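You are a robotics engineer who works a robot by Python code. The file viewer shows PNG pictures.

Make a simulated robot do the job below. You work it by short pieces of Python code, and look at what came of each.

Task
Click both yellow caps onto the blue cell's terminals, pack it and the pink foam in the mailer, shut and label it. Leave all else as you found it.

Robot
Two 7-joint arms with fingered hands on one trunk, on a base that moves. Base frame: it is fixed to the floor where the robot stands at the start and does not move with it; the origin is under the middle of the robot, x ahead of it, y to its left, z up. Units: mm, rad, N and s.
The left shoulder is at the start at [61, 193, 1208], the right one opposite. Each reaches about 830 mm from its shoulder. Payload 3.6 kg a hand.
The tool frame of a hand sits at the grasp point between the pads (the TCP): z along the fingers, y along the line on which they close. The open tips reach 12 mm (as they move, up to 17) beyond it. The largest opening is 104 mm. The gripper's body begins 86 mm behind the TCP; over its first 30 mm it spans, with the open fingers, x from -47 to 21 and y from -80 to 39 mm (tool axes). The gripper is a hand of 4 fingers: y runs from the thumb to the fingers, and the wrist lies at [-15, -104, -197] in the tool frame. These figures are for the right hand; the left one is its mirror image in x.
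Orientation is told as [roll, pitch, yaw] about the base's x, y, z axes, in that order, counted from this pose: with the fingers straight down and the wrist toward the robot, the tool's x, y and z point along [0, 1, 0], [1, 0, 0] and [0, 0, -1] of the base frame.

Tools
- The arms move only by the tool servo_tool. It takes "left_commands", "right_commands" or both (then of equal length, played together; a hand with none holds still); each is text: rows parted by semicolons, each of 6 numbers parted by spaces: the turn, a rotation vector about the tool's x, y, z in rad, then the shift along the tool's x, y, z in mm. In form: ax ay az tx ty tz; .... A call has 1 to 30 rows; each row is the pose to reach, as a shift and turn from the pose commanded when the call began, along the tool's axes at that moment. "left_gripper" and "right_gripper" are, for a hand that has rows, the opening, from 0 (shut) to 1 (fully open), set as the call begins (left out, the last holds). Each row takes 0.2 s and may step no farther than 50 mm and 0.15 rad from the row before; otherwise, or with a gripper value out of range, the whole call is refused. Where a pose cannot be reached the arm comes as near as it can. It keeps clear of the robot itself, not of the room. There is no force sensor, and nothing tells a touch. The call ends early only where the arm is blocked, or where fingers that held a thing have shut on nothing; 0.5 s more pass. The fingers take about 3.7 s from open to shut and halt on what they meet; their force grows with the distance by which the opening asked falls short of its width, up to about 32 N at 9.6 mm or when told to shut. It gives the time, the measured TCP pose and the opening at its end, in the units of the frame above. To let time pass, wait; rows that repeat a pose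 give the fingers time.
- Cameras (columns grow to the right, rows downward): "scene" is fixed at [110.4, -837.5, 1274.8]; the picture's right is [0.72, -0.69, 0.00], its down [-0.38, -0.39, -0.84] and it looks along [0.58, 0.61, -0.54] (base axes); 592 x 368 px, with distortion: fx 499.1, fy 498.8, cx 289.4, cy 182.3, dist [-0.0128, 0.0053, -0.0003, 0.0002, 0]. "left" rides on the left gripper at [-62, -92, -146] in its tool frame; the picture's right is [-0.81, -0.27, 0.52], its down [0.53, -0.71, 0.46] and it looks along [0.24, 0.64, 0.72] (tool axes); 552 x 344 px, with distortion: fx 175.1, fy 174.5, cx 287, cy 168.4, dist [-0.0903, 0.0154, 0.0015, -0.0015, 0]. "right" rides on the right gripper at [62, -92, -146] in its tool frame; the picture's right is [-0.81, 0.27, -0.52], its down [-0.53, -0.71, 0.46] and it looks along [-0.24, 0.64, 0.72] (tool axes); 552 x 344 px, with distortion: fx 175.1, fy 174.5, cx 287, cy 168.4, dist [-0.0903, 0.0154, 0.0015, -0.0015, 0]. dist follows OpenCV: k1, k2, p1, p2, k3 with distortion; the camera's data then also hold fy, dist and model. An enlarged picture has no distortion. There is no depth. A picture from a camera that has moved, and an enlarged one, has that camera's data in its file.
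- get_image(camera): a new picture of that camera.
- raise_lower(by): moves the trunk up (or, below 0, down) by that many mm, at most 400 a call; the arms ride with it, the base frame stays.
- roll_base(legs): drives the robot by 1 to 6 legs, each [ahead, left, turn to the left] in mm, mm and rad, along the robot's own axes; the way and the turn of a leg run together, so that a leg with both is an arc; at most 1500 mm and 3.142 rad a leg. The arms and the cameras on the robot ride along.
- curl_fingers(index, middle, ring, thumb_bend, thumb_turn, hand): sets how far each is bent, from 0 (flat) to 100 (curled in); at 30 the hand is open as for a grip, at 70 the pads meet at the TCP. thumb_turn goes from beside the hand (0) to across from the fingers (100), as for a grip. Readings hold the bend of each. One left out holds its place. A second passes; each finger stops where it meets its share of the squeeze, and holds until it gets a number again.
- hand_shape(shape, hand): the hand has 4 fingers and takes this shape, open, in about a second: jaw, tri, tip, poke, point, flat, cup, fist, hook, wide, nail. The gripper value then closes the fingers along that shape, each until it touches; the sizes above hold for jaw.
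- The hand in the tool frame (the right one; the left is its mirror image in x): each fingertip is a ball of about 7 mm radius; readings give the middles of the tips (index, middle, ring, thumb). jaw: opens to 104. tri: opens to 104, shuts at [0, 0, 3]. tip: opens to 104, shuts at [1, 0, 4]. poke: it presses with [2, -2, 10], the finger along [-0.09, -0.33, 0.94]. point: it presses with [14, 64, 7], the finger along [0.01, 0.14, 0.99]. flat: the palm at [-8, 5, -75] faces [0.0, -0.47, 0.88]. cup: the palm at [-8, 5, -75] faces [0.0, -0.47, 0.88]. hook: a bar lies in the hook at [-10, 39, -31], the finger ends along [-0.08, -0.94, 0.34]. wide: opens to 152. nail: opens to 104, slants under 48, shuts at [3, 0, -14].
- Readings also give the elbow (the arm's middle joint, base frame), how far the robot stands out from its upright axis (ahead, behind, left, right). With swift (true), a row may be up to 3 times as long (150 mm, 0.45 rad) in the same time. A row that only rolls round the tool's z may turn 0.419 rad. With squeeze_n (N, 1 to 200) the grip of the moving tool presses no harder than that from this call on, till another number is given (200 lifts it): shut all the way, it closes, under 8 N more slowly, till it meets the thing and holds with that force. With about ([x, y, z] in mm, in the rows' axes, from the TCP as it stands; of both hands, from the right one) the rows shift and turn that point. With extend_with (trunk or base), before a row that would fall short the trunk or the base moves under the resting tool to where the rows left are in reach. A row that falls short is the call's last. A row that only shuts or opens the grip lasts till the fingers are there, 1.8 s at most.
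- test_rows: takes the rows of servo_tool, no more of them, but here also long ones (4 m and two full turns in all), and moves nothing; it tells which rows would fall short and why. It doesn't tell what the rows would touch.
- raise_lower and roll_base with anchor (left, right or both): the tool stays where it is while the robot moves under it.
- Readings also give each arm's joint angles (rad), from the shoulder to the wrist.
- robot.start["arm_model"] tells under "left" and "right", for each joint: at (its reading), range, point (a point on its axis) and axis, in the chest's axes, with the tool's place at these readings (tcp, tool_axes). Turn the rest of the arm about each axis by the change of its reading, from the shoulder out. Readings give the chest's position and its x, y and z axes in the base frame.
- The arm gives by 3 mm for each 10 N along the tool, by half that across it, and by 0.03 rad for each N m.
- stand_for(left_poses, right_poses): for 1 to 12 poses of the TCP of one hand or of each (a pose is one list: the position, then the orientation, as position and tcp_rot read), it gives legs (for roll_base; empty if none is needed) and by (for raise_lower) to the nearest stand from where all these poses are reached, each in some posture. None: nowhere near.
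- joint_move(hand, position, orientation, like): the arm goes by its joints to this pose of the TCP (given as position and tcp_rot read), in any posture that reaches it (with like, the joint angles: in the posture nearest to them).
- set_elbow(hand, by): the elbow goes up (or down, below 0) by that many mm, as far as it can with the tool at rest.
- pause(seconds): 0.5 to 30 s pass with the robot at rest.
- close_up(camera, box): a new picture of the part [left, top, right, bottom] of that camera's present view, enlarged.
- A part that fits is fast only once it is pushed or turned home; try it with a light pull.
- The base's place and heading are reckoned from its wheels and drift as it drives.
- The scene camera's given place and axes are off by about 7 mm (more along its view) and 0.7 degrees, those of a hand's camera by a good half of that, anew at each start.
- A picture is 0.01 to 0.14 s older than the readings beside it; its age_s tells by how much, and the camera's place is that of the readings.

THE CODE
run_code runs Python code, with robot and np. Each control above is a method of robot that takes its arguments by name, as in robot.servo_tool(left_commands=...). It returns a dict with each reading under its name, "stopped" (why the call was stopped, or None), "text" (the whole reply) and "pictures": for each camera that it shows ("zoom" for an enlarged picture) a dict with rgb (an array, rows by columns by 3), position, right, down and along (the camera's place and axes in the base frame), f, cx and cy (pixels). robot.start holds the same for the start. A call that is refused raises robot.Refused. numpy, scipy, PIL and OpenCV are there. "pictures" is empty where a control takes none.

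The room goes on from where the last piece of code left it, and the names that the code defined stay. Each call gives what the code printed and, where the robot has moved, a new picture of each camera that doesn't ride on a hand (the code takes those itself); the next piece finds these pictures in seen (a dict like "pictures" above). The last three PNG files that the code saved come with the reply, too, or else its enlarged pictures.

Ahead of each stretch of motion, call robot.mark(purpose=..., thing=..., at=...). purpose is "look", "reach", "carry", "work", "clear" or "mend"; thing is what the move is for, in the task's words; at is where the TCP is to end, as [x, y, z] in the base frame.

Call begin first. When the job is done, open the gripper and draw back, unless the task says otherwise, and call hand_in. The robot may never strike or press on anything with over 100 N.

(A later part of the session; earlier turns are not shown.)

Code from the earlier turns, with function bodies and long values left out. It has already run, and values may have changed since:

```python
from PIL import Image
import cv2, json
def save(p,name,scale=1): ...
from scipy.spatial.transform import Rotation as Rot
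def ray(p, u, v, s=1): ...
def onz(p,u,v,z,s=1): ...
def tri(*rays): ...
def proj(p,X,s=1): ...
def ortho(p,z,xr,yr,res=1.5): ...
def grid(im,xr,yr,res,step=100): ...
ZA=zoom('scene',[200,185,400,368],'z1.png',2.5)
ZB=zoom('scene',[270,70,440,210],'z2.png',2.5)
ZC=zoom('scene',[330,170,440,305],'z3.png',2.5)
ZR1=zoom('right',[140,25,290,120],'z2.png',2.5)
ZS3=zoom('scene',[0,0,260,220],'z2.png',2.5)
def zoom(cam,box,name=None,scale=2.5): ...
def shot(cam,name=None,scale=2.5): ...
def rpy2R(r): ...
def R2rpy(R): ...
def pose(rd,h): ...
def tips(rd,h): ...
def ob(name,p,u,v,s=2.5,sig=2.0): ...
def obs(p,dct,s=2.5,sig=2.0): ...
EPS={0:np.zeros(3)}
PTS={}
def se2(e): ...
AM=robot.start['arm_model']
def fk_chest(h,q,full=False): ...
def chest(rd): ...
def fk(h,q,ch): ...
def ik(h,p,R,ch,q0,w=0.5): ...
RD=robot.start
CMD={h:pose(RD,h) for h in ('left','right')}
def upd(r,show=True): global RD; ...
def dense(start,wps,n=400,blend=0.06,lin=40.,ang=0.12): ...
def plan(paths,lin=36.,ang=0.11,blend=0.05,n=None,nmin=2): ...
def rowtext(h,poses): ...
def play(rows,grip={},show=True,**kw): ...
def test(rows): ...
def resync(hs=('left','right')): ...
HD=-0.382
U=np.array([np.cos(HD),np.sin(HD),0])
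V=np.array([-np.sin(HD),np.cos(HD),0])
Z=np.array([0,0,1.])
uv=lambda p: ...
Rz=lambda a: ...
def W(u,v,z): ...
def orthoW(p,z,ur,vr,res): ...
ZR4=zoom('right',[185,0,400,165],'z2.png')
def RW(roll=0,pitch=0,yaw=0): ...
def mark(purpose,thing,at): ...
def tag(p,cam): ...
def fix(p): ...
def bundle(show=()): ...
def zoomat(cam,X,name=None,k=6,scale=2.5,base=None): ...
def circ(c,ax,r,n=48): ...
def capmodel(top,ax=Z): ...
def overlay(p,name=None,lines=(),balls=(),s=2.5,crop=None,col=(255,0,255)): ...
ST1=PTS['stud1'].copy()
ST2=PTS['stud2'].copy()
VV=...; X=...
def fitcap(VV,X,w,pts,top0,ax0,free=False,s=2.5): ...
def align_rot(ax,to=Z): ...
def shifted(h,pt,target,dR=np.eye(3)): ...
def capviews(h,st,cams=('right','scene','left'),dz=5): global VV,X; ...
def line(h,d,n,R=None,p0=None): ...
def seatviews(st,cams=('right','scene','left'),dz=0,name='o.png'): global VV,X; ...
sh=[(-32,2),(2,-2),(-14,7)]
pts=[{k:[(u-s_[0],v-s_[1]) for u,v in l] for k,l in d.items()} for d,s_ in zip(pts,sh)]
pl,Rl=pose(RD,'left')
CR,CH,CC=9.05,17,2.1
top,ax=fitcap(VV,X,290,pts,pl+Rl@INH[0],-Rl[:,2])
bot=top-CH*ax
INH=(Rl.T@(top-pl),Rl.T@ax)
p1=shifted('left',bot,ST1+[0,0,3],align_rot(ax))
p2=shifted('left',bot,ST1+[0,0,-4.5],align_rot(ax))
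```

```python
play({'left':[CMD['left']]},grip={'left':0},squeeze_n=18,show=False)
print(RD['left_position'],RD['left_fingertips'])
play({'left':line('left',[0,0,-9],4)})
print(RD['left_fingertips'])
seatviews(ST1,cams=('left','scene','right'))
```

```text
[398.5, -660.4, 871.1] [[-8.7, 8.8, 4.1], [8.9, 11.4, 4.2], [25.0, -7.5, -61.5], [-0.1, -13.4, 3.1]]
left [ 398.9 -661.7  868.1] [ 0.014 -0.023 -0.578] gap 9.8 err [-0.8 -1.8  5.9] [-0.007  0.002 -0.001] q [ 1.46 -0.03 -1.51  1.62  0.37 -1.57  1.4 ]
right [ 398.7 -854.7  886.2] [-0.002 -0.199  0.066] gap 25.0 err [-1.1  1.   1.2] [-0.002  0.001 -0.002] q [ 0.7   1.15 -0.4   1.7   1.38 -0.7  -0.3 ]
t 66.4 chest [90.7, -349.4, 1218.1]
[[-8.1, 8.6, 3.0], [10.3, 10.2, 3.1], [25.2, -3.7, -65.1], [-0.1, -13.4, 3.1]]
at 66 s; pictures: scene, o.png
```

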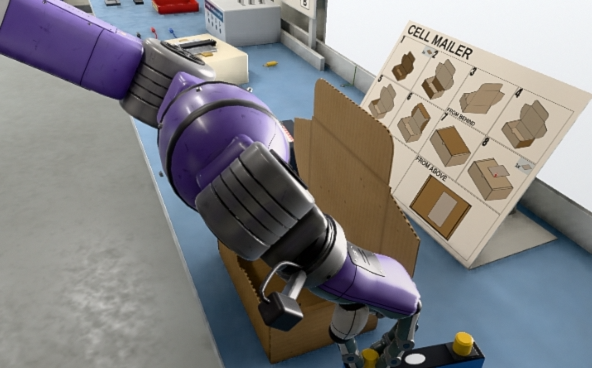

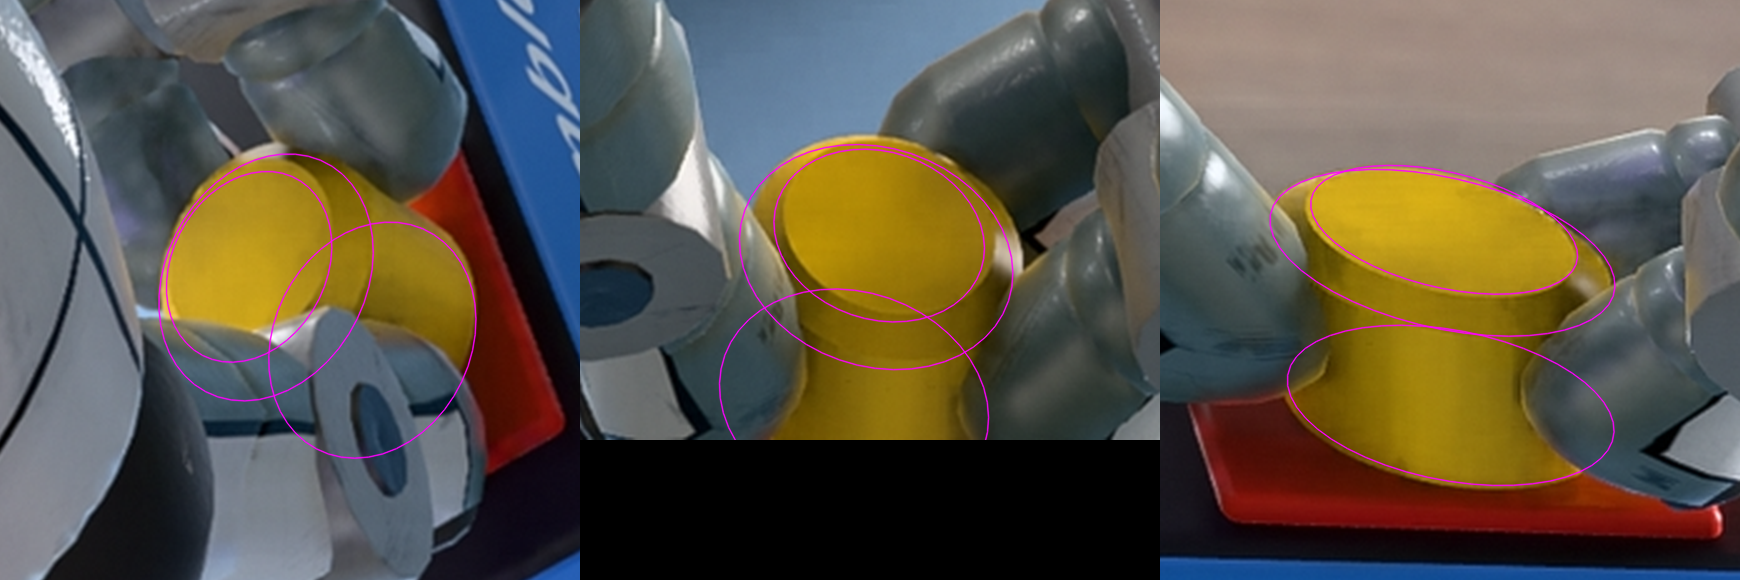

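```python
play({'left':line('left',[0,0,8.7],3)},squeeze_n=12)
print(RD['left_fingertips'])
seatviews(ST1,cams=('left','scene','right'))
HS=zoom('scene',[170,110,490,368],'z1.png'); HR=zoom('right',[0,0,400,250],'z2.png')
```

```text
left [ 400.6 -660.   870. ] [ 0.017 -0.02  -0.577] gap 9.6 err [ 0.9 -0.1 -0.9] [-0.003  0.002  0.   ] q [ 1.46 -0.03 -1.5   1.63  0.38 -1.58  1.39]
right [ 400.6 -855.9  886.9] [ 0.    -0.197  0.066] gap 25.0 err [ 0.8 -0.2  1.9] [-0.     0.003 -0.002] q [ 0.7   1.15 -0.4   1.7   1.38 -0.7  -0.3 ]
t 67.5 chest [91.4, -350.3, 1215.2]
[[-8.1, 8.6, 3.0], [9.2, 10.3, 4.6], [25.2, -3.7, -65.1], [-0.4, -14.6, 3.8]]
at 67 s; pictures: scene, o.png, z1.png, z2.png
```

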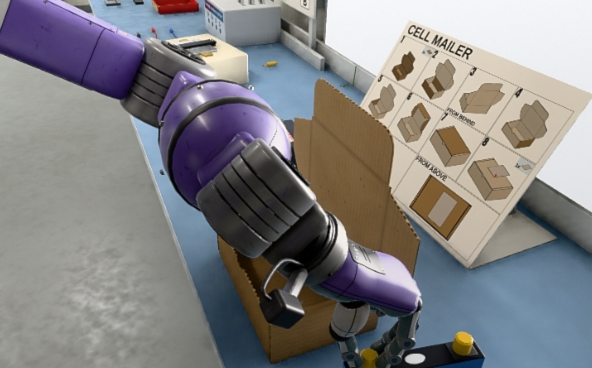

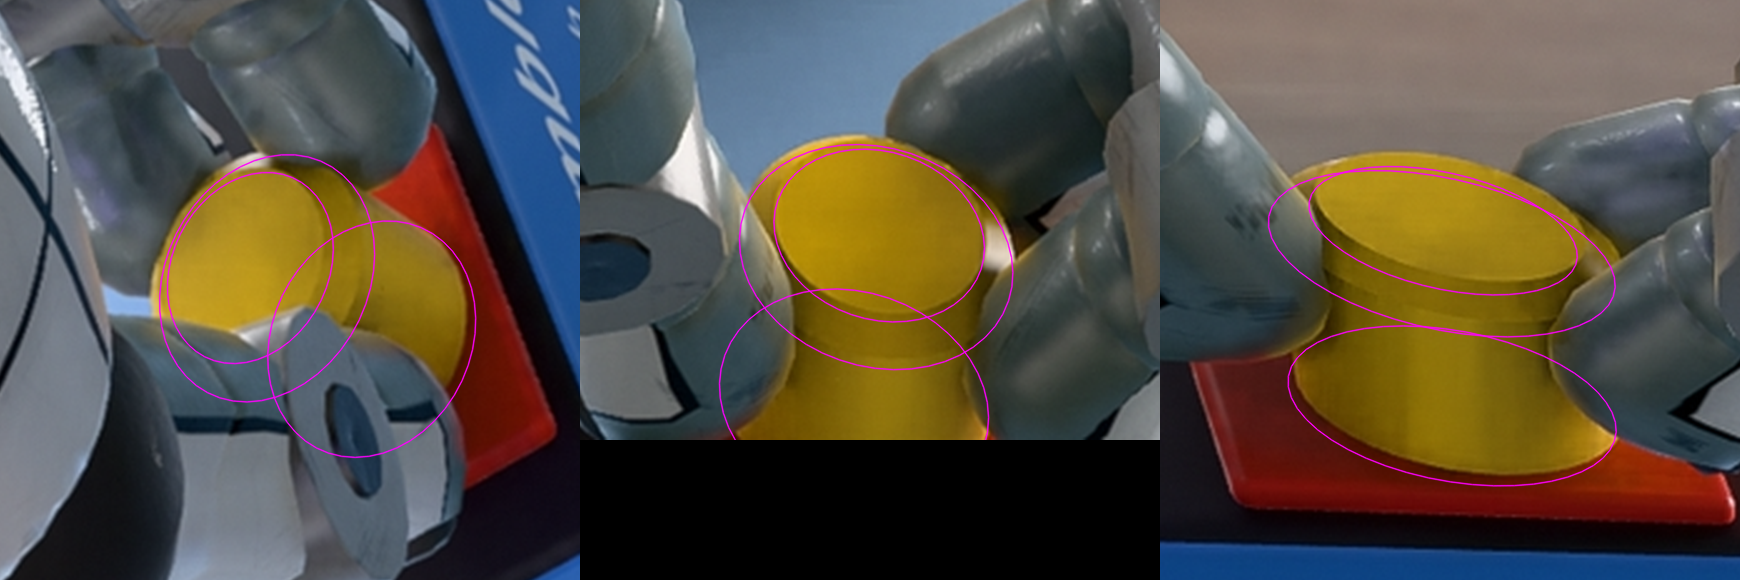

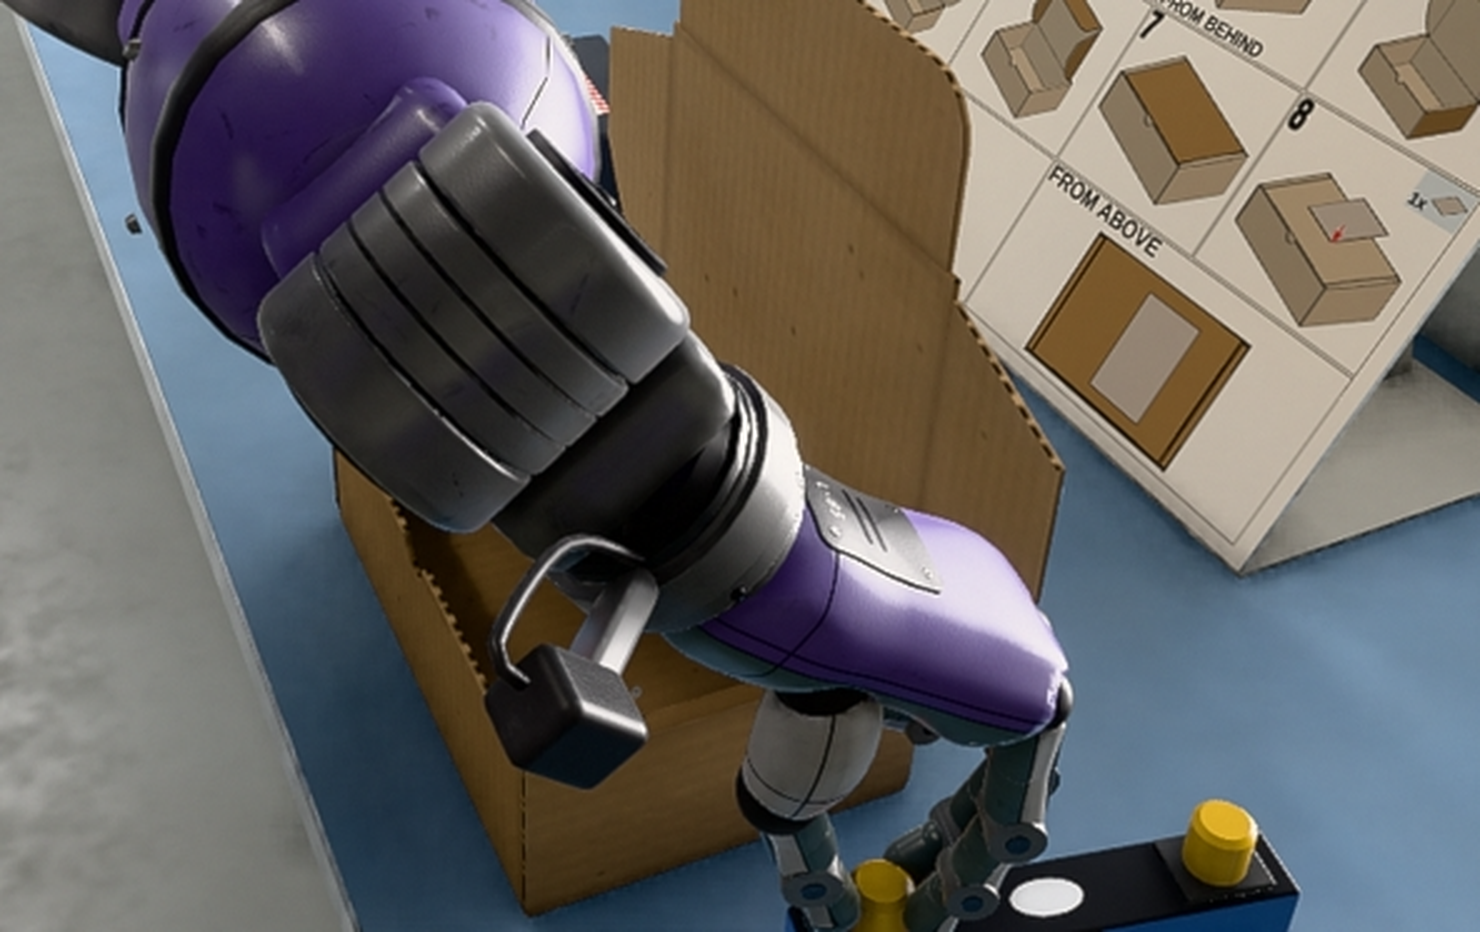

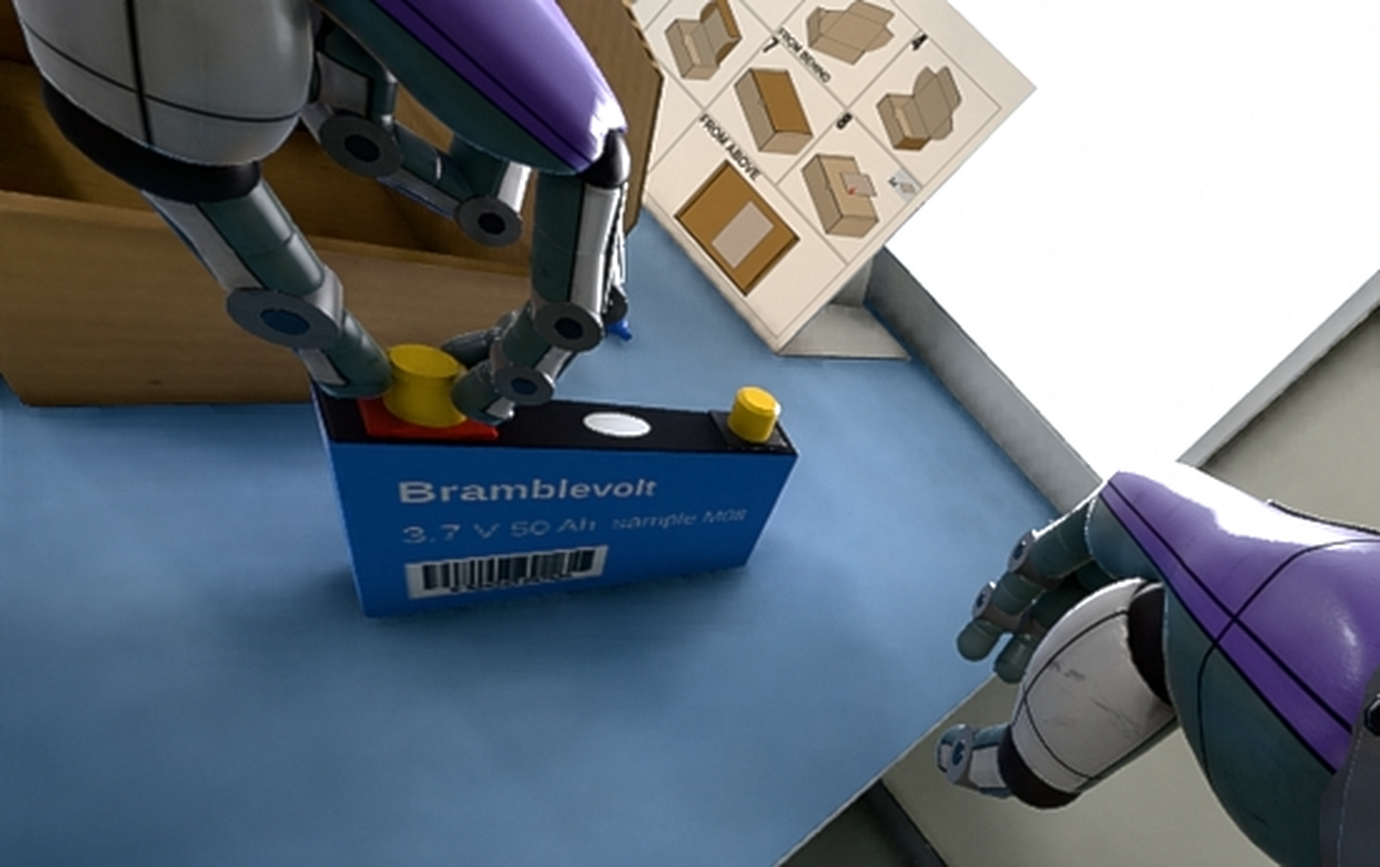

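```python
pl,Rl=pose(RD,'left')
for n,(pa,pb) in dict(thIP=((812,890),(285,320)),iDIP=((972,902),(522,385)),iPIP=((1019,845),(570,327)),iMCP=((1052,700),(598,160)),thMCP=((780,795),(150,120))).items():
    x,e=tri(ray(fix(HS),*pa,2.5),ray(fix(HR),*pb,2.5)); print(n,(Rl.T@(x-pl)).round(1),e)
p0,R0r=pose(robot.start,'right'); Re,te=se2(EPS[0]); p0=Re@p0+te; R0r=Re@R0r
def onplane(q,u,v,pt,nrm,s=2.5):
    o,d=ray(q,u,v,s); return o+d*((pt-o)@nrm)/(d@nrm)
f3=fix(ZS3)
for n,(u,v,x) in dict(rPIP=(818,614,-41),rDIP=(841,690,-38),rMCP=(712,515,-36),thIP=(408,791,-10),thMCP=(398,660,0),thbase=(408,545,0),wristax=(91,102,-60),cuffscrew=(371,412,-50),cuffscrew2=(262,497,-40),iPIP=(713,600,0),iDIP=(748,666,0)).items():
    print(n,(R0r.T@(onplane(f3,u,v,p0+R0r[:,0]*x,R0r[:,0])-p0)).round(1))
```

```text
thIP [ -8.8 -25.7 -16.6] [0.3, 0.3]
iDIP [-17.7  16.2 -10.9] [0.2, 0.2]
iPIP [-20.9  25.1 -35.6] [0.4, 0.4]
iMCP [-12.5  30.7 -78.4] [0.4, 0.4]
thMCP [ -6.6 -35.6 -54.6] [0.9, 0.9]
rPIP [-41.   53.3 -46.1]
rDIP [-38.   59.5 -18.9]
rMCP [-36.   29.2 -81.2]
thIP [-10.  -51.6 -21.6]
thMCP [ -0.  -42.9 -52. ]
thbase [ -0. -34. -81.]
wristax [ -60.   -93.4 -210. ]
cuffscrew [ -50.   -53.7 -136.6]
cuffscrew2 [ -40.   -76.5 -120.7]
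iPIP [ -0.   45.1 -37.6]
iDIP [  0.   53.  -13.5]
at 67 s; pictures: none, as the robot has not moved
```

```python
def caps_(a,b,r0,r1=None,step=None):
    a=np.array(a,float);b=np.array(b,float); r1=r0 if r1 is None else r1
    n=max(2,int(np.linalg.norm(b-a)/(step or 0.6*min(r0,r1)))+2); t=np.linspace(0,1,n)
    return np.c_[a+np.outer(t,b-a),r0+t*(r1-r0)]
def chain(mcp,tip,L,k=0.6,sg=1):
    mcp=np.array(mcp,float);tip=np.array(tip,float); d=tip-mcp; D=np.hypot(d[1],d[2])
    bs=np.linspace(0,2.0,200); E=L[0]+L[1]*np.exp(-1j*sg*bs)+L[2]*np.exp(-1j*sg*bs*(1+k))
    i=np.argmin(abs(abs(E)-D)); b=bs[i]; z=(d[2]+1j*d[1])/E[i]
    J=np.cumsum([0,L[0],L[1]*np.exp(-1j*sg*b),L[2]*np.exp(-1j*sg*b*(1+k))])*z; f=np.cumsum([0]+list(L))/sum(L)
    return np.c_[mcp[0]+f*d[0],mcp[1]+J.imag,mcp[2]+J.real]
def jawtips(gap):
    y=7.3+gap/2; return np.array([[6,y,3.5],[-11,y,4],[-27.5,y+.5,0],[0,-y-.7,2.5]])
def handspheres(h,tp,mirror=True):
    # tp: tips in right-hand convention
    S=[];N=[]
    def add(n,s): S.append(s); N.extend([n]*len(s))
    for n,m,t,L in zip(('index','middle','ring'),([11,25,-79],[-11,28,-79],[-33,27,-82]),tp[:3],((44,26,16.5),(46,28,18),(44,28,18))):
        J=chain(m,t,L); add(n+'P',caps_(J[0],J[1],9,9)); add(n+'M',caps_(J[1],J[2],8.5,8.5)); add(n+'D',caps_(J[2],J[3],8,7.3))
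    t=tp[3]; f=(-t[1]-14.6)/44.7
    mcp=np.array([2,-33-10*f,-53]); ip=np.array([t[0],-25.7-25.9*f,t[2]-20.4-2.8*f])
    add('thumbB',caps_([2,-34,-95],[2,-35-3*f,-70],17,18)); add('thumbM',caps_(mcp,mcp,13)); add('thumbP',caps_(mcp,ip,9,10)); add('thumbD',caps_(ip,t+(t-ip)*0.1,9,7.5))
    for x in (8,-6,-20,-34): add('palm',caps_([x*0.8-3,-45,-122],[x,18,-87],21,13.5))
    add('palm',caps_([-25,-48,-108],[2,-48,-108],20))
    w=np.array([-15,-104,-197.]); ax=np.array([0,.6,.8]); e=np.array([0,.8,-.6])
    for a_ in np.linspace(0,2*np.pi,12,endpoint=False):
        o=26*(np.cos(a_)*np.array([1,0,0])+np.sin(a_)*e); add('cuff',caps_(w+45*ax+o,w+74*ax+o,14,step=15))
    add('wrist',caps_(w,w,56)); cpos=np.array([62,-92,-146.])-13*np.array([-.24,.64,.72]); add('camera',caps_(cpos,cpos,21)); add('camera',caps_(w+55*ax,cpos,10))
    S=np.vstack(S)
    if h=='left': S[:,0]*=-1
    return S,np.array(N)
def rtips(rd,h):
    t=np.array(rd[h+'_fingertips'],float)
    if h=='left': t[:,0]*=-1
    return t
def bodyspheres(h,ps,tp,pts=None):
    S,N=handspheres(h,np.array(tp,float)); S=np.c_[ps[0]+S[:,:3]@ps[1].T,S[:,3]]
    if pts is not None:
        el,wr,sh=pts[3],pts[5],pts[1]; d=(el-wr)/np.linalg.norm(el-wr)
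        A=[caps_(wr+85*d,wr+100*d,58),caps_(wr+130*d,el,45,55),caps_(el,sh,55,60)]
        S=np.vstack([S]+A); N=np.r_[N,['forearm']*(len(A[0])+len(A[1]))+['upperarm']*len(A[2])]
    return S,N
def drawspheres(p,S,name,s=2):
    q=fix(p); im=np.array(Image.fromarray(p['rgb']).resize((int(p['rgb'].shape[1]*s),int(p['rgb'].shape[0]*s)),Image.LANCZOS)); m=np.zeros(im.shape[:2],np.uint8)
    for x in S:
        if (x[:3]-q['position'])@q['along']>x[3]+20: cv2.fillPoly(m,[proj(q,circ(x[:3],x[:3]-q['position'],x[3],20),s).astype(np.int32)],1)
    cv2.drawContours(im,cv2.findContours(m,cv2.RETR_LIST,cv2.CHAIN_APPROX_NONE)[0],-1,(0,255,0),1); Image.fromarray(im).save(name)
S,N=bodyspheres('left',pose(RD,'left'),rtips(RD,'left'),fk('left',RD['left_joint angles'],chest(RD))[2]); drawspheres(HS,S,'o1.png',1.6)
S,N=bodyspheres('right',(p0,R0r),rtips(robot.start,'right')); drawspheres(ZS3,S,'o2.png',1.6)
```

```text
at 67 s; pictures: o1.png, o2.png
```

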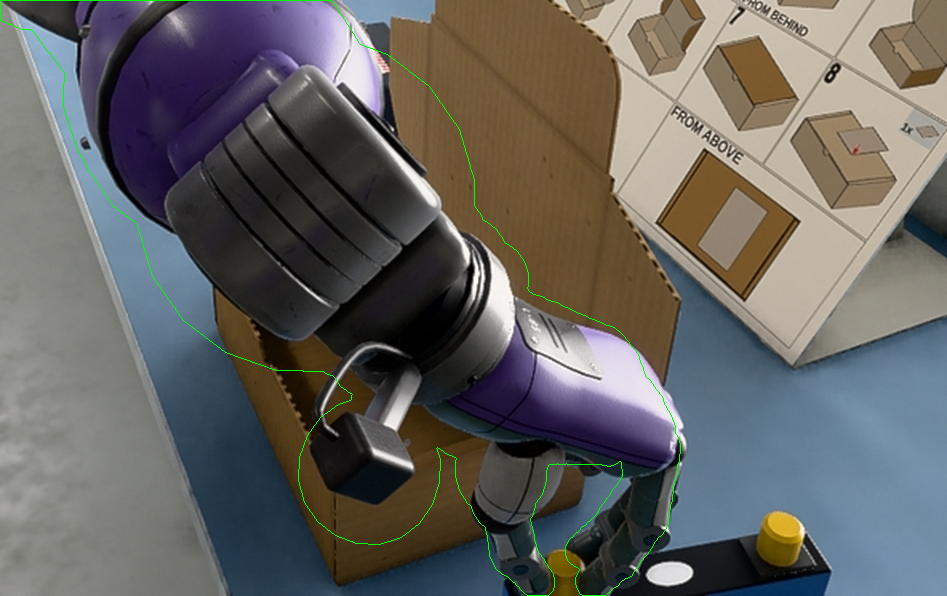

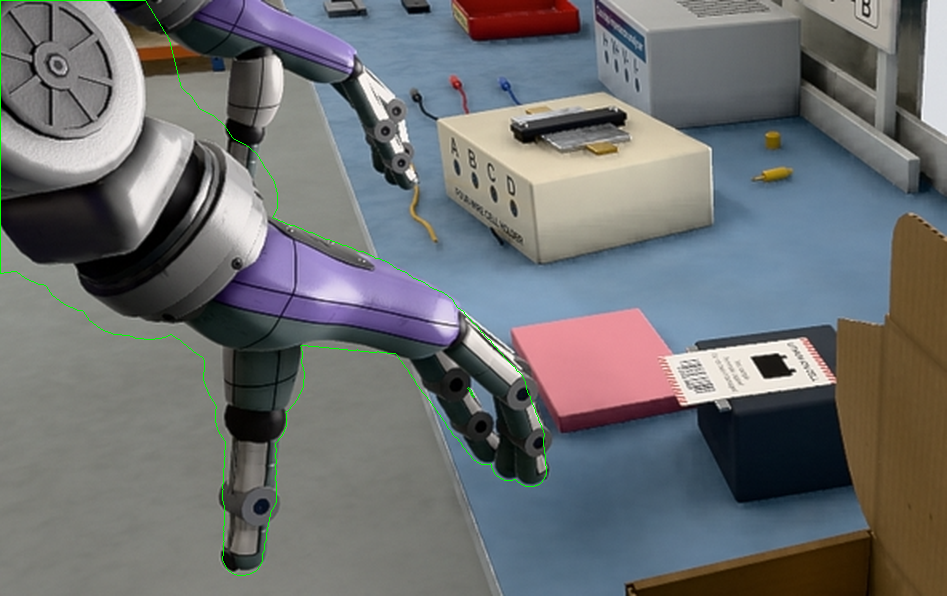

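```python
for n in ('s1','s2','s3','s4','s5','s6','spotL','spotR','spotB','spotB2','labFL','labFR','labBL','labBR','foamFL','foamFR','foamBL','foamBR','cardTL','cardTRi','c56'): print(n,uv(PTS[n]),end='; ')
print()
BY=-0.010  # box yaw in the W frame
BU=Rz(BY)@U; BV=Rz(BY)@V
lp=PTS['s3']
def onlid(p,l): return [tuple(uv(onplane(fix(p),u,v,lp,BU))[1:].tolist()) for u,v in l]
print('ZC',onlid(ZC,[(680,776),(705,798),(735,817),(780,823),(830,808),(880,778),(933,738),(978,487),(772,162),(771,125),(758,104),(745,270),(690,700),(215,212),(450,495)]))
print('ZB',onlid(ZB,[(336,316),(331,515),(352,640),(385,770),(448,334),(452,308),(462,310),(472,100),(485,70),(510,58),(720,228),(935,380),(968,420),(986,490),(957,765),(700,540),(440,500)]))
print('ZR4',onlid(ZR4,[(377,84),(347,205),(502,127),(512,113),(524,118),(700,608),(835,594),(893,529),(840,425),(846,412),(841,403),(908,310),(913,275),(895,238),(700,40)]))
print('top',[tuple(uv(onz(fix(ZA),u,v,832,2.5))[:2].tolist()) for u,v in [(595,678),(605,698),(1128,513),(1158,533),(326,155),(332,169),(765,55),(771,68),(322,172),(586,692),(420,366),(452,430)]])
print('floor',[tuple(uv(onz(fix(ZA),u,v,763,2.5))[:2].tolist()) for u,v in [(764,243),(990,550),(420,335)]])
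print('notch',[tuple(uv(onplane(fix(ZR4),u,v,W(554,-240,0),BU))[1:].tolist()) for u,v in [(441,611),(443,632),(458,645),(481,644)]])
print('disp',[tuple(uv(onz(fix(ZR1),u,v,z,2.5))[:2].tolist()) for u,v,z in [(978,808,760),(797,575,760),(1170,766,760),(1073,411,833),(1245,635,833),(848,405,833),(1012,648,833),(1031,643,833),(845,420,833)]])
```

```text
s1 [ 702.8 -181.7  880.1]; s2 [ 702.2 -206.9  888.7]; s3 [ 701.7 -253.6  900. ]; s4 [ 701.  -286.5  954.8]; s5 [ 701.2 -294.3  949.5]; s6 [ 701.1 -333.   943.8]; spotL [ 704.1 -124.2  888.8]; spotR [ 700.5 -371.9  936.2]; spotB [ 703.4 -193.3  807.8]; spotB2 [ 701.1 -327.7  813.1]; labFL [657.3 134.9 832.9]; labFR [649.7  58.1 832.9]; labBL [771.1 123.5 833.7]; labBR [764.6  47.6 833.5]; foamFL [590.9 351.6 772.5]; foamFR [590.8 181.  772.4]; foamBL [705.6 353.4 772. ]; foamBR [704.3 182.1 772.5]; cardTL [1039.8  109.5 1024.3]; cardTRi [1029.7 -302.9  997.9]; c56 [984.7   2.1 920.3]; 
ZC [(-347.2, 835.4), (-355.4, 837.3), (-364.7, 841.0), (-377.2, 850.8), (-389.4, 865.3), (-400.2, 881.7), (-410.6, 899.6), (-409.6, 949.9), (-347.7, 971.0), (-346.0, 977.2), (-341.8, 978.7), (-344.7, 947.6), (-346.9, 853.7), (-145.0, 832.3), (-258.3, 834.5)]
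ZB [(-80.9, 949.1), (-80.6, 896.1), (-94.8, 868.7), (-116.2, 843.8), (-140.7, 970.6), (-142.1, 977.4), (-147.0, 979.0), (-147.3, 1026.4), (-152.6, 1034.8), (-163.5, 1041.1), (-249.8, 1039.3), (-321.2, 1041.5), (-331.6, 1039.0), (-339.0, 1029.9), (-341.7, 979.0), (-252.5, 976.8), (-140.2, 929.7)]
ZR4 [(-79.5, 948.9), (-78.5, 894.9), (-138.1, 970.6), (-140.2, 977.8), (-145.9, 979.6), (-349.3, 835.0), (-408.7, 899.0), (-407.1, 949.4), (-347.0, 971.4), (-345.3, 978.0), (-340.3, 979.5), (-338.5, 1028.3), (-330.5, 1039.3), (-314.0, 1044.4), (-201.5, 1045.7)]
top [(557.4, -347.8), (557.2, -354.3), (699.7, -349.4), (702.8, -358.2), (559.5, -128.1), (559.1, -135.5), (703.0, -129.3), (701.6, -136.7), (555.9, -135.8), (553.9, -350.9), (554.9, -229.1), (554.6, -256.0)]
floor [(701.4, -137.1), (701.0, -288.4), (582.5, -138.0)]
notch [(-229.2, 833.3), (-234.4, 822.5), (-243.8, 821.0), (-253.5, 830.5)]
disp [(681.1, 33.5), (689.5, 149.4), (787.8, 23.1), (795.7, 140.0), (783.4, 23.8), (688.1, 148.4), (669.3, 41.6), (678.7, 41.8), (681.5, 142.0)]
at 67 s; pictures: none, as the robot has not moved
```

```python
import inspect
_hs=handspheres
def handspheres(h,tp):
    S,N=_hs(h,tp); f=np.clip((-tp[3][1]-14.6)/44.7,-0.2,1.5)
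    S[N=='thumbB',1]+=5*(1-f); S[N=='thumbM',1]+=3*(1-f); return S,N
def sdbox(P,c,R,hs):
    q=np.abs((P-c)@R)-hs; return np.linalg.norm(np.maximum(q,0),axis=1)+np.minimum(q.max(1),0)
def sdplate(P,o,R,poly,t=1.5):
    L=(P-o)@R; poly=np.array(poly,float); A=poly; B=np.roll(poly,-1,0); E=B-A
    D=L[:,None,:2]-A[None]; tt=np.clip((D*E).sum(2)/(E*E).sum(1),0,1); d=np.linalg.norm(D-tt[...,None]*E,axis=2).min(1)
    cr=E[:,0]*D[...,1]-E[:,1]*D[...,0]; ins=(cr>=0).all(1)|(cr<=0).all(1); d=np.where(ins,0,d)
    return np.hypot(d,L[:,2])-t
BOX=dict(c=W(629.5,-242.7,760),yaw=HD+BY)
def BP(u,v,z): return BOX['c']+Rz(BOX['yaw'])@np.array([u,v,z],float)
def toB(p): return ((np.array(p)-BOX['c'])@Rz(BOX['yaw'])).round(1)
DUST=[(1,0),(3,9),(7,18),(17,31),(31,43),(47,54),(63,62),(115,62),(137,0)]
TUCK=[(0,-97),(48,-97),(59,-90),(65,-76),(65,76),(59,90),(48,97),(0,97)]
LIDP=[(0,-102.5),(144,-102.5),(144,102.5),(0,102.5)]
def panels(al,dl,dr,tk):
    # al: lid angle from upright (deg), dl,dr,tk: fold angles (deg)
    Rb=Rz(BOX['yaw']); a=np.radians(al); o=BP(73.5,0,73.5); s=Rb@[-np.sin(a),0,np.cos(a)]; n=Rb@[-np.cos(a),0,-np.sin(a)]; v=Rb[:,1]
    F=lambda x,y:np.stack([x,y,np.cross(x,y)],1)
    dl,dr,tk=np.radians([dl,dr,tk])
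    return dict(lid=(o,F(s,v),LIDP),dustL=(o+102.5*v,F(s,v*np.cos(dl)+n*np.sin(dl)),DUST),dustR=(o-102.5*v,F(s,-v*np.cos(dr)+n*np.sin(dr)),DUST),tuck=(o+144*s,F(s*np.cos(tk)+n*np.sin(tk),v),TUCK))
def panel_lines(*a): return [o+np.c_[np.array(P+P[:1],float),np.zeros(len(P)+1)]@R.T for o,R,P in panels(*a).values()]
def box_lines():
    return [np.array([BP(*x) for x in L]) for L in ([(-75,115,72),(75,115,72),(75,106,72),(-75,106,72),(-75,-106,72),(75,-106,72),(75,-115,72),(-75,-115,72),(-75,-115,0),(75,-115,0)],[(-75,-115,0),(-75,115,0),(-75,115,72)])]
def env(lid=(0,0,0,0),cell=None,extra={}):
    Rb=Rz(BOX['yaw']); E={}
    def bx(n,c,R,hs): E[n]=lambda P,c=c,R=R,hs=np.array(hs,float):sdbox(P,c,R,hs)
    bx('table',W(810,500,745),Rz(HD),(305,1135,15))
    bx('front',BP(-73.5,0,36),Rb,(1.5,115,36)); bx('back',BP(73.5,0,36),Rb,(1.5,115,36)); bx('wallL',BP(0,110.5,36),Rb,(75,4.5,36)); bx('wallR',BP(0,-110.5,36),Rb,(75,4.5,36)); bx('floor',BP(0,0,1.5),Rb,(75,115,1.5))
    bx('disp',W(738,86,796),Rz(HD-0.095),(56,60,36))
    cu=(150*U+264*Z)/np.hypot(150,264); bx('card',W(966,-105,892),np.stack([cu,V,np.cross(cu,V)],1),(152,216,2))
    for n,(o,R,P_) in panels(*lid).items(): E[n]=lambda P,o=o,R=R,P_=P_:sdplate(P,o,R,P_)
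    if cell is not None:
        c,R=cell; bx('cell',c,R,(74,13.25,45.5))
        for i,sg in enumerate((-1,1)): bx('cap%d'%i,c+R@[52*sg,0,55.5],R,(9,9,10))
    for n,a in extra.items(): bx(n,*a)
    return E
def clear(S,N,E,lim=25):
    out=[]
    for n,f in E.items():
        d=f(S[:,:3])-S[:,3]
        for g in dict.fromkeys(N[d<lim]): out.append((round(float(d[N==g].min()),1),n+'/'+g))
    return sorted(out)
def selfclear(A,B):
    d=np.linalg.norm(A[0][:,None,:3]-B[0][None,:,:3],axis=2)-A[0][:,None,3]-B[0][None,:,3]; i,j=np.unravel_index(d.argmin(),d.shape); return round(float(d[i,j]),1),str(A[1][i]),str(B[1][j])
ca=(ST2-ST1); ca[2]=0; ca/=np.linalg.norm(ca)
CELL0=(np.array([*((ST1+ST2)/2)[:2],805.4]),np.stack([ca,np.cross(Z,ca),Z],1))
def mul(A,B): return A[0]+A[1]@B[0],A[1]@B[1]
def inv(A): return -A[1].T@A[0],A[1].T
def frame(y,z): y=np.array(y,float);z=np.array(z,float); z/=np.linalg.norm(z); y=y-(y@z)*z; y/=np.linalg.norm(y); return np.stack([np.cross(y,z),y,z],1)
ch=chest(RD); qr=np.array(RD['right_joint angles']); ql=np.array(RD['left_joint angles'])
for th,ta,tt in ((35,-20,12),(40,-19,15),(45,-17,17)):
    t_=np.radians(th); GR=(np.array([ta,0,tt]),frame([0,-1,0],[np.cos(t_),0,-np.sin(t_)]))
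    ps=mul(CELL0,GR); q,e=ik('right',*ps,ch,qr); pts_=fk('right',q,ch)[2]
    print(th,'ik',round(e,1),q.round(2),'elbow',uv(pts_[3]),'wrist',uv(pts_[5]))
    print(clear(*bodyspheres('right',ps,jawtips(26.5),pts_),env(cell=CELL0),22)[:40])
    GL=(np.array([-4,2,0.]),frame([0,0,1],[0,-1,0]))
    print('hands',selfclear(bodyspheres('right',GR,jawtips(26.5)),bodyspheres('left',GL,jawtips(91))),selfclear(bodyspheres('right',GR,jawtips(50)),bodyspheres('left',GL,jawtips(91))))
```

```text
35 ik 0.0 [ 0.26 -0.37 -0.19  1.78  1.76  1.13 -0.77] elbow [ 213.  -365.1  917.3] wrist [ 500.7 -333.4  918.2]
[(-0.3, 'cell/thumbD'), (0.0, 'cell/indexD'), (-0.0, 'cell/middleD'), (0.5, 'cell/ringD'), (1.9, 'cell/thumbB'), (5.7, 'cell/thumbM'), (6.3, 'cell/thumbP'), (6.9, 'cell/indexM'), (8.9, 'cap0/thumbB'), (9.2, 'cell/indexP'), (10.0, 'cap0/thumbM'), (10.7, 'cell/palm'), (10.9, 'cell/ringM'), (11.1, 'cell/middleM'), (11.1, 'cell/middleP'), (11.2, 'cap0/indexP'), (13.9, 'cap0/palm'), (15.7, 'cell/ringP'), (16.0, 'cap0/thumbP'), (17.7, 'cap0/indexM'), (21.3, 'cap0/middleP')]
hands (10.6, 'thumbP', 'indexP') (9.1, 'thumbP', 'indexP')
40 ik 0.0 [ 0.3  -0.37 -0.19  1.8   1.84  1.21 -0.9 ] elbow [ 223.7 -365.3  916.9] wrist [ 511.  -335.4  935.7]
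[(-0.3, 'cell/thumbD'), (-0.0, 'cell/indexD'), (0.0, 'cell/middleD'), (0.5, 'cell/ringD'), (6.1, 'cell/thumbB'), (6.3, 'cell/thumbP'), (6.4, 'cell/thumbM'), (6.5, 'cap0/thumbB'), (6.9, 'cell/indexM'), (9.9, 'cap0/indexP'), (9.9, 'cap0/thumbM'), (10.5, 'cell/middleP'), (10.9, 'cap0/palm'), (10.9, 'cell/ringM'), (11.1, 'cell/middleM'), (11.2, 'cell/indexP'), (12.9, 'cell/palm'), (14.5, 'cap0/thumbP'), (15.0, 'cell/ringP'), (17.0, 'cap0/indexM'), (18.6, 'cap0/middleP'), (20.5, 'cap0/thumbD')]
hands (6.8, 'thumbP', 'indexP') (5.4, 'thumbP', 'indexP')
45 ik 0.0 [ 0.35 -0.37 -0.19  1.81  1.9   1.3  -1.01] elbow [ 237.4 -365.7  916.8] wrist [ 523.4 -337.8  951.3]
[(-0.3, 'cell/thumbD'), (0.0, 'cell/indexD'), (-0.0, 'cell/middleD'), (0.5, 'cell/ringD'), (4.7, 'cap0/thumbB'), (6.3, 'cell/thumbP'), (6.9, 'cell/indexM'), (8.4, 'cell/thumbM'), (9.9, 'cap0/thumbM'), (10.4, 'cap0/palm'), (10.7, 'cell/thumbB'), (10.8, 'cap0/indexP'), (10.9, 'cell/ringM'), (11.1, 'cell/middleM'), (12.5, 'cell/indexP'), (12.7, 'cell/middleP'), (13.5, 'cell/palm'), (13.6, 'cell/ringP'), (13.7, 'cap0/thumbP'), (16.6, 'cap0/middleP'), (17.9, 'cap0/indexM'), (19.9, 'cap0/thumbD')]
hands (2.8, 'thumbP', 'indexM') (1.2, 'thumbP', 'indexP')
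at 67 s; pictures: none, as the robot has not moved
```

```python
t_=np.radians(37); GR=(np.array([-20,0,13.]),frame([0,-1,0],[np.cos(t_),0,-np.sin(t_)]))
GL=(np.array([-4,2,0.]),frame([0,0,1],[0,-1,0]))
PG=mul(CELL0,GR); PRE=(PG[0]-75*PG[1][:,2]+[0,0,25],PG[1])
def cellpose(c,psi,phi):
    psi,phi=np.radians([psi,phi]); hd=np.cos(psi)*U+np.sin(psi)*V
    t=hd*np.sin(phi)+Z*np.cos(phi); a=np.cross(Z,hd); return np.array(c,float),np.stack([a,np.cross(t,a),t],1)
toPRE=[(W(620,-560,950),Rot.from_matrix([CMD['right'][1],PG[1]]).mean().as_matrix()),PRE,PG]
test(plan({'right':toPRE}))
for c_,psi,phi in [(W(590,-400,915),-60,65),(W(600,-420,900),-70,60),(W(590,-380,915),-55,80)]:
    Hc=cellpose(c_,psi,phi); pr_=mul(Hc,GR); pl_=mul(Hc,GL)
    print('---',uv(c_),psi,phi)
    B={}
    for h,ps,q0,g in (('right',pr_,np.array([0.4,0.3,-0.6,2.1,1.8,1.2,0.]),26.5),('left',pl_,ql,91)):
        q,e=ik(h,*ps,ch,q0); P_=fk(h,q,ch)[2]; B[h]=bodyspheres(h,ps,jawtips(g),P_); print(h,round(e,1),q.round(2),'elbow',uv(P_[3]),'wrist',uv(P_[5]),clear(*B[h],env(),40))
    print(selfclear(B['right'],B['left']))
    r=test(plan({'right':toPRE+[(PG[0]+[0,0,60],PG[1]),pr_]}))
```

```text
right hand would fall short: row 14, 15, 16, 17, 18, 19, 20, 21, 22, 23, 24, 25, 26, 27, 28, 29 (row 14: the arm would meet the other arm; short by 7.0 mm and 0.07 rad; another posture of the arm reaches the last pose; with extend_with the robot looks for a place from which the rows are in reach)
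right fingertips at the last pose, as now bent (base frame): [[423.0, -697.0, 824.0], [414.0, -691.0, 809.0], [380.0, -638.0, 833.0], [439.0, -661.0, 817.0]]
--- [ 590. -400.  915.] -60 65
right 47.4 [ 2.11  1.14 -2.54  2.28  2.83  0.41  1.06] elbow [ 370.1 -763.6 1199. ] wrist [ 448.3 -557.5 1011.4] []
left 0.0 [ 1.57  0.6  -1.66  2.13  0.24 -0.65  1.02] elbow [ 490.4   46.6 1090.6] wrist [ 510.1 -239.5 1051.4] []
(9.5, 'thumbP', 'indexP')
right hand would fall short: row 11, 12, 13, 14, 15, 16, 17, 18, 19, 20, 21, 22, 23, 24, 25, 26, 27, 28, 29, 30 (row 11: the arm would meet the other arm; short by 24.0 mm and 0.227 rad; the last pose is in reach with the trunk moved by 50.0 mm; with extend_with the robot looks for a place from which the rows are in reach)
right fingertips at the last pose, as now bent (base frame): [[390.0, -616.0, 906.0], [378.0, -605.0, 900.0], [322.0, -623.0, 933.0], [381.0, -595.0, 938.0]]
--- [ 600. -420.  900.] -70 60
right 46.2 [ 2.03  1.13 -2.54  2.36  2.83  0.71  1.07] elbow [ 371.7 -762.2 1187.7] wrist [ 419.6 -543.  1004.9] []
left 0.0 [ 1.62  0.56 -1.76  1.95  0.16 -0.31  1.04] elbow [ 499.    37.2 1098.5] wrist [ 545.4 -237.5 1020.3] [(36.7, 'wallR/thumbD')]
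(9.5, 'thumbP', 'indexP')
right hand would fall short: row 11, 12, 13, 14, 15, 16, 17, 18, 19, 20, 21, 22, 23, 24, 25, 26, 27, 28, 29, 30 (row 11: the arm would meet the other arm; short by 15.0 mm and 0.157 rad; the last pose is in reach with the trunk moved by 50.0 mm; with extend_with the robot looks for a place from which the rows are in reach)
right fingertips at the last pose, as now bent (base frame): [[388.0, -638.0, 893.0], [377.0, -625.0, 886.0], [320.0, -630.0, 920.0], [382.0, -612.0, 923.0]]
--- [ 590. -380.  915.] -55 80
right 16.5 [ 2.2   1.08 -2.54  2.15  2.83  0.01  1.29] elbow [ 385.1 -755.4 1215.7] wrist [ 497.  -571.6 1022.1] []
left 0.0 [ 1.6   0.53 -1.55  2.12  0.62 -0.97  0.82] elbow [ 503.4   27.9 1098. ] wrist [ 520.2 -261.  1093.1] []
(9.5, 'thumbP', 'indexP')
right hand would fall short: row 10, 11, 12, 13, 14, 15, 16, 17, 18, 19, 20, 21, 22, 23, 24, 25, 26, 27, 28, 29, 30 (row 10: the arm would meet the other arm; short by 9.0 mm and 0.087 rad; the last pose is in reach with the trunk moved by 50.0 mm; with extend_with the robot looks for a place from which the rows are in reach)
right fingertips at the last pose, as now bent (base frame): [[399.0, -595.0, 900.0], [386.0, -584.0, 897.0], [334.0, -615.0, 927.0], [390.0, -584.0, 937.0]]
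at 67 s; pictures: scene
```

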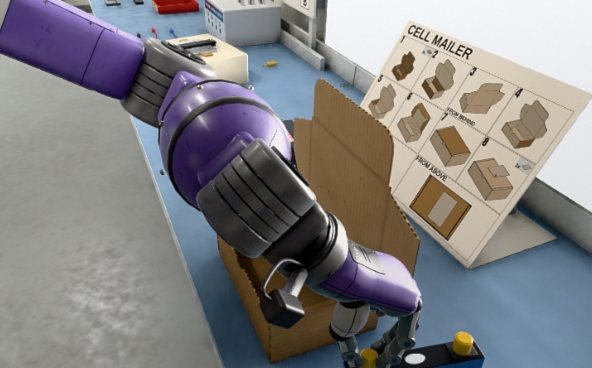

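```python
def jac(h,q,ch):
    m=AM[h]; R=np.eye(3); t=np.zeros(3); A=[];Pp=[]
    for i in range(7):
        a=np.array(m['axis'][i]); a=a/np.linalg.norm(a); p=np.array(m['point'][i]); Pp.append(R@p+t); A.append(R@a)
        th=q[i]-m['at'][i]; K=np.array([[0,-a[2],a[1]],[a[2],0,-a[0]],[-a[1],a[0],0]]); Ri=np.eye(3)+np.sin(th)*K+(1-np.cos(th))*K@K
        t=R@(p-Ri@p)+t; R=R@Ri
    P=ch[0]+ch[1]@(R@np.array(m['tcp'])+t); RR=ch[1]@R@np.array(m['tool_axes']).T; A=np.array(A)@ch[1].T; Pp=ch[0]+np.array(Pp)@ch[1].T
    return P,RR,np.vstack([np.cross(A,P-Pp).T,300*A.T]),Pp
def ik2(h,p,R,ch,q0,it=60,mid=0.0):
    lo,hi=np.array(AM[h]['range']).T; lo=lo+0.02; hi=hi-0.02; q=np.clip(np.array(q0,float),lo,hi)
    for k in range(it):
        P,RR,J,_=jac(h,q,ch); e=np.r_[p-P,300*Rot.from_matrix(R@RR.T).as_rotvec()]
        if np.linalg.norm(e)<0.1 and (k>0 or not mid): break
        free=np.ones(7,bool)
        for _ in range(3):
            Jf=J*free; Ji=Jf.T@np.linalg.inv(Jf@Jf.T+100*np.eye(6)); dq=Ji@e
            if k==0 and mid: x=(q-(lo+hi)/2)/(hi-lo)*2; dq+=(np.diag(free*1.)-Ji@Jf)@(-mid*x**3)
            bad=((q<=lo)&(dq<0))|((q>=hi)&(dq>0))
            if not (bad&free).any(): break
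            free&=~bad
        q=np.clip(q+dq*min(1,0.4/(abs(dq).max()+1e-9)),lo,hi)
    return q,np.linalg.norm(e)
def families(h,ps,ch,n=40):
    lo,hi=np.array(AM[h]['range']).T; rng=np.random.default_rng(0); out=[]
    for i in range(n):
        q,e=ik2(h,*ps,ch,rng.uniform(lo,hi))
        if e<0.5 and all(abs(q-o).max()>0.5 for o in out): out.append(q)
    for q in sorted(out,key=lambda q:(q[5]>0,q[1])): print('  ',h,q.round(2),'elbow',uv(jac(h,q,ch)[3][3]))
print('grasp'); families('right',PG,ch)
LW=(W(600,-150,960),RW(pitch=-0.45,yaw=-0.9))
toLW=[(CMD['left'][0]+[0,0,50],CMD['left'][1]),LW]
for c_,psi,phi in [(W(590,-400,915),-60,65),(W(600,-420,900),-70,60),(W(590,-350,915),-70,75)]:
    Hc=cellpose(c_,psi,phi); pr_=mul(Hc,GR); print('---',uv(c_),psi,phi); families('right',pr_,ch)
    Lp=plan({'left':toLW},n=6)['left']; Rp=plan({'right':toPRE+[(PG[0]+[0,0,60],PG[1]),pr_]},n=24,blend=0)['right']
    r=robot.test_rows(left_commands=rowtext('left',Lp+[Lp[-1]]*24),right_commands=rowtext('right',[CMD['right']]*6+Rp)); print(r['text'].split('\n')[0])
print(r.keys())
```

```text
grasp
   right [ 0.28 -0.38 -0.18  1.79 -1.35 -1.15  2.32] elbow [ 216.3 -362.5  918.3]
   right [ 1.89  0.13 -2.48  1.79  0.87 -1.76 -2.2 ] elbow [ 535.5 -513.5 1150.1]
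   right [ 0.51  0.14 -0.68  1.79 -0.92 -1.71  2.57] elbow [ 276.9 -511.2  898.4]
   right [ 0.28 -0.36 -0.2   1.79  1.8   1.17 -0.82] elbow [ 216.9 -367.8  916. ]
   right [ 1.68  0.32 -2.19  1.79 -2.56  1.96  0.71] elbow [ 509.9 -567.3 1096.6]
--- [ 590. -400.  915.] -60 65
   right [ 0.4  -0.17  0.33  2.36  0.55 -1.92  1.71] elbow [ 247.4 -441.   897. ]
   right [ 0.29  0.35  0.07  2.36  0.81 -1.56  2.15] elbow [ 215.2 -592.4  913.2]
   right [ 1.91  1.28 -2.1   2.36  0.62 -0.54 -2.98] elbow [ 333.3 -778.4 1182.6]
   right [ 1.08  1.3  -1.17  2.36  0.8  -0.7   2.98] elbow [ 297.1 -778.8 1125.5]
   right [ 0.44 -0.28  0.4   2.37 -2.67  1.98 -1.55] elbow [ 260.5 -410.   904. ]
   right [ 0.31  0.72 -0.13  2.37 -2.24  1.26 -0.73] elbow [ 223.2 -686.5  967.8]
   right [ 2.04  1.25 -2.24  2.37 -2.58  0.51  0.24] elbow [ 341.1 -776.3 1194. ]
   right [ 1.2   1.31 -1.31  2.37 -2.36  0.67 -0.12] elbow [ 302.1 -779.8 1134. ]
   right [-0.8   2.02  0.54  2.37 -2.84  0.43  0.6 ] elbow [ 369.2 -763.  1232.6]
   right [-0.57  2.44  0.12  2.37  2.6   0.5   1.69] elbow [ 441.1 -688.4 1313.3]
every row is in reach
--- [ 600. -420.  900.] -70 60
   right [ 0.37 -0.38  0.39  2.41  0.28 -1.81  1.54] elbow [ 239.8 -378.3  912. ]
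   right [ 0.23  0.18  0.09  2.41  0.54 -1.56  2.11] elbow [ 194.8 -540.7  900.5]
   right [ 0.37  0.96 -0.39  2.41  0.6  -1.08  2.84] elbow [ 237.6 -734.4 1018.6]
   right [ 2.15  1.15 -2.45  2.41  0.19 -0.72 -2.42] elbow [ 368.6 -764.5 1206.5]
   right [ 1.06  1.27 -1.23  2.41  0.47 -0.85 -2.98] elbow [ 299.5 -775.3 1115.7]
   right [ 0.35 -0.36  0.37  2.41 -2.84  1.81 -1.57] elbow [ 236.2 -385.5  909.4]
   right [ 0.22  0.44 -0.03  2.41 -2.54  1.41 -0.79] elbow [ 195.3 -615.8  924.5]
   right [ 0.35  0.94 -0.37  2.41 -2.53  1.1  -0.32] elbow [ 234.7 -730.5 1013.4]
   right [ 1.85  1.24 -2.1   2.41 -2.83  0.75  0.5 ] elbow [ 342.3 -774.2 1173.8]
   right [-0.64  2.52  0.12  2.41  2.81  0.76  1.64] elbow [ 462.7 -667.7 1305.4]
every row is in reach
--- [ 590. -350.  915.] -70 75
   right [ 0.24 -0.08  0.07  2.41  0.54 -1.68  2.13] elbow [ 201.2 -458.9  895.7]
   right [ 0.44  0.81 -0.48  2.41  0.68 -1.09  2.93] elbow [ 250.6 -701.6  982.4]
   right [ 0.84  1.08 -0.99  2.41  0.58 -0.86 -2.98] elbow [ 304.5 -749.8 1059.2]
   right [ 0.29 -0.38  0.23  2.41 -2.75  1.82 -1.3 ] elbow [ 219.4 -374.1  913.5]
   right [ 0.25  0.28 -0.1   2.41 -2.49  1.46 -0.69] elbow [ 201.9 -565.8  905.5]
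   right [ 0.45  0.83 -0.5   2.41 -2.47  1.07 -0.19] elbow [ 253.7 -706.   987.1]
   right [ 1.69  1.13 -1.93  2.41 -2.83  0.68  0.68] elbow [ 369.9 -757.6 1148.4]
   right [-0.74  2.55  0.29  2.41  2.74  0.72  1.86] elbow [ 476.9 -658.6 1285. ]
every row is in reach
dict_keys(['stopped', 'text', 'every row is in reach', 'left fingertips at the last pose, as now bent (base frame)', 'right fingertips at the last pose, as now bent (base frame)', 'pictures'])
at 67 s; pictures: scene
```

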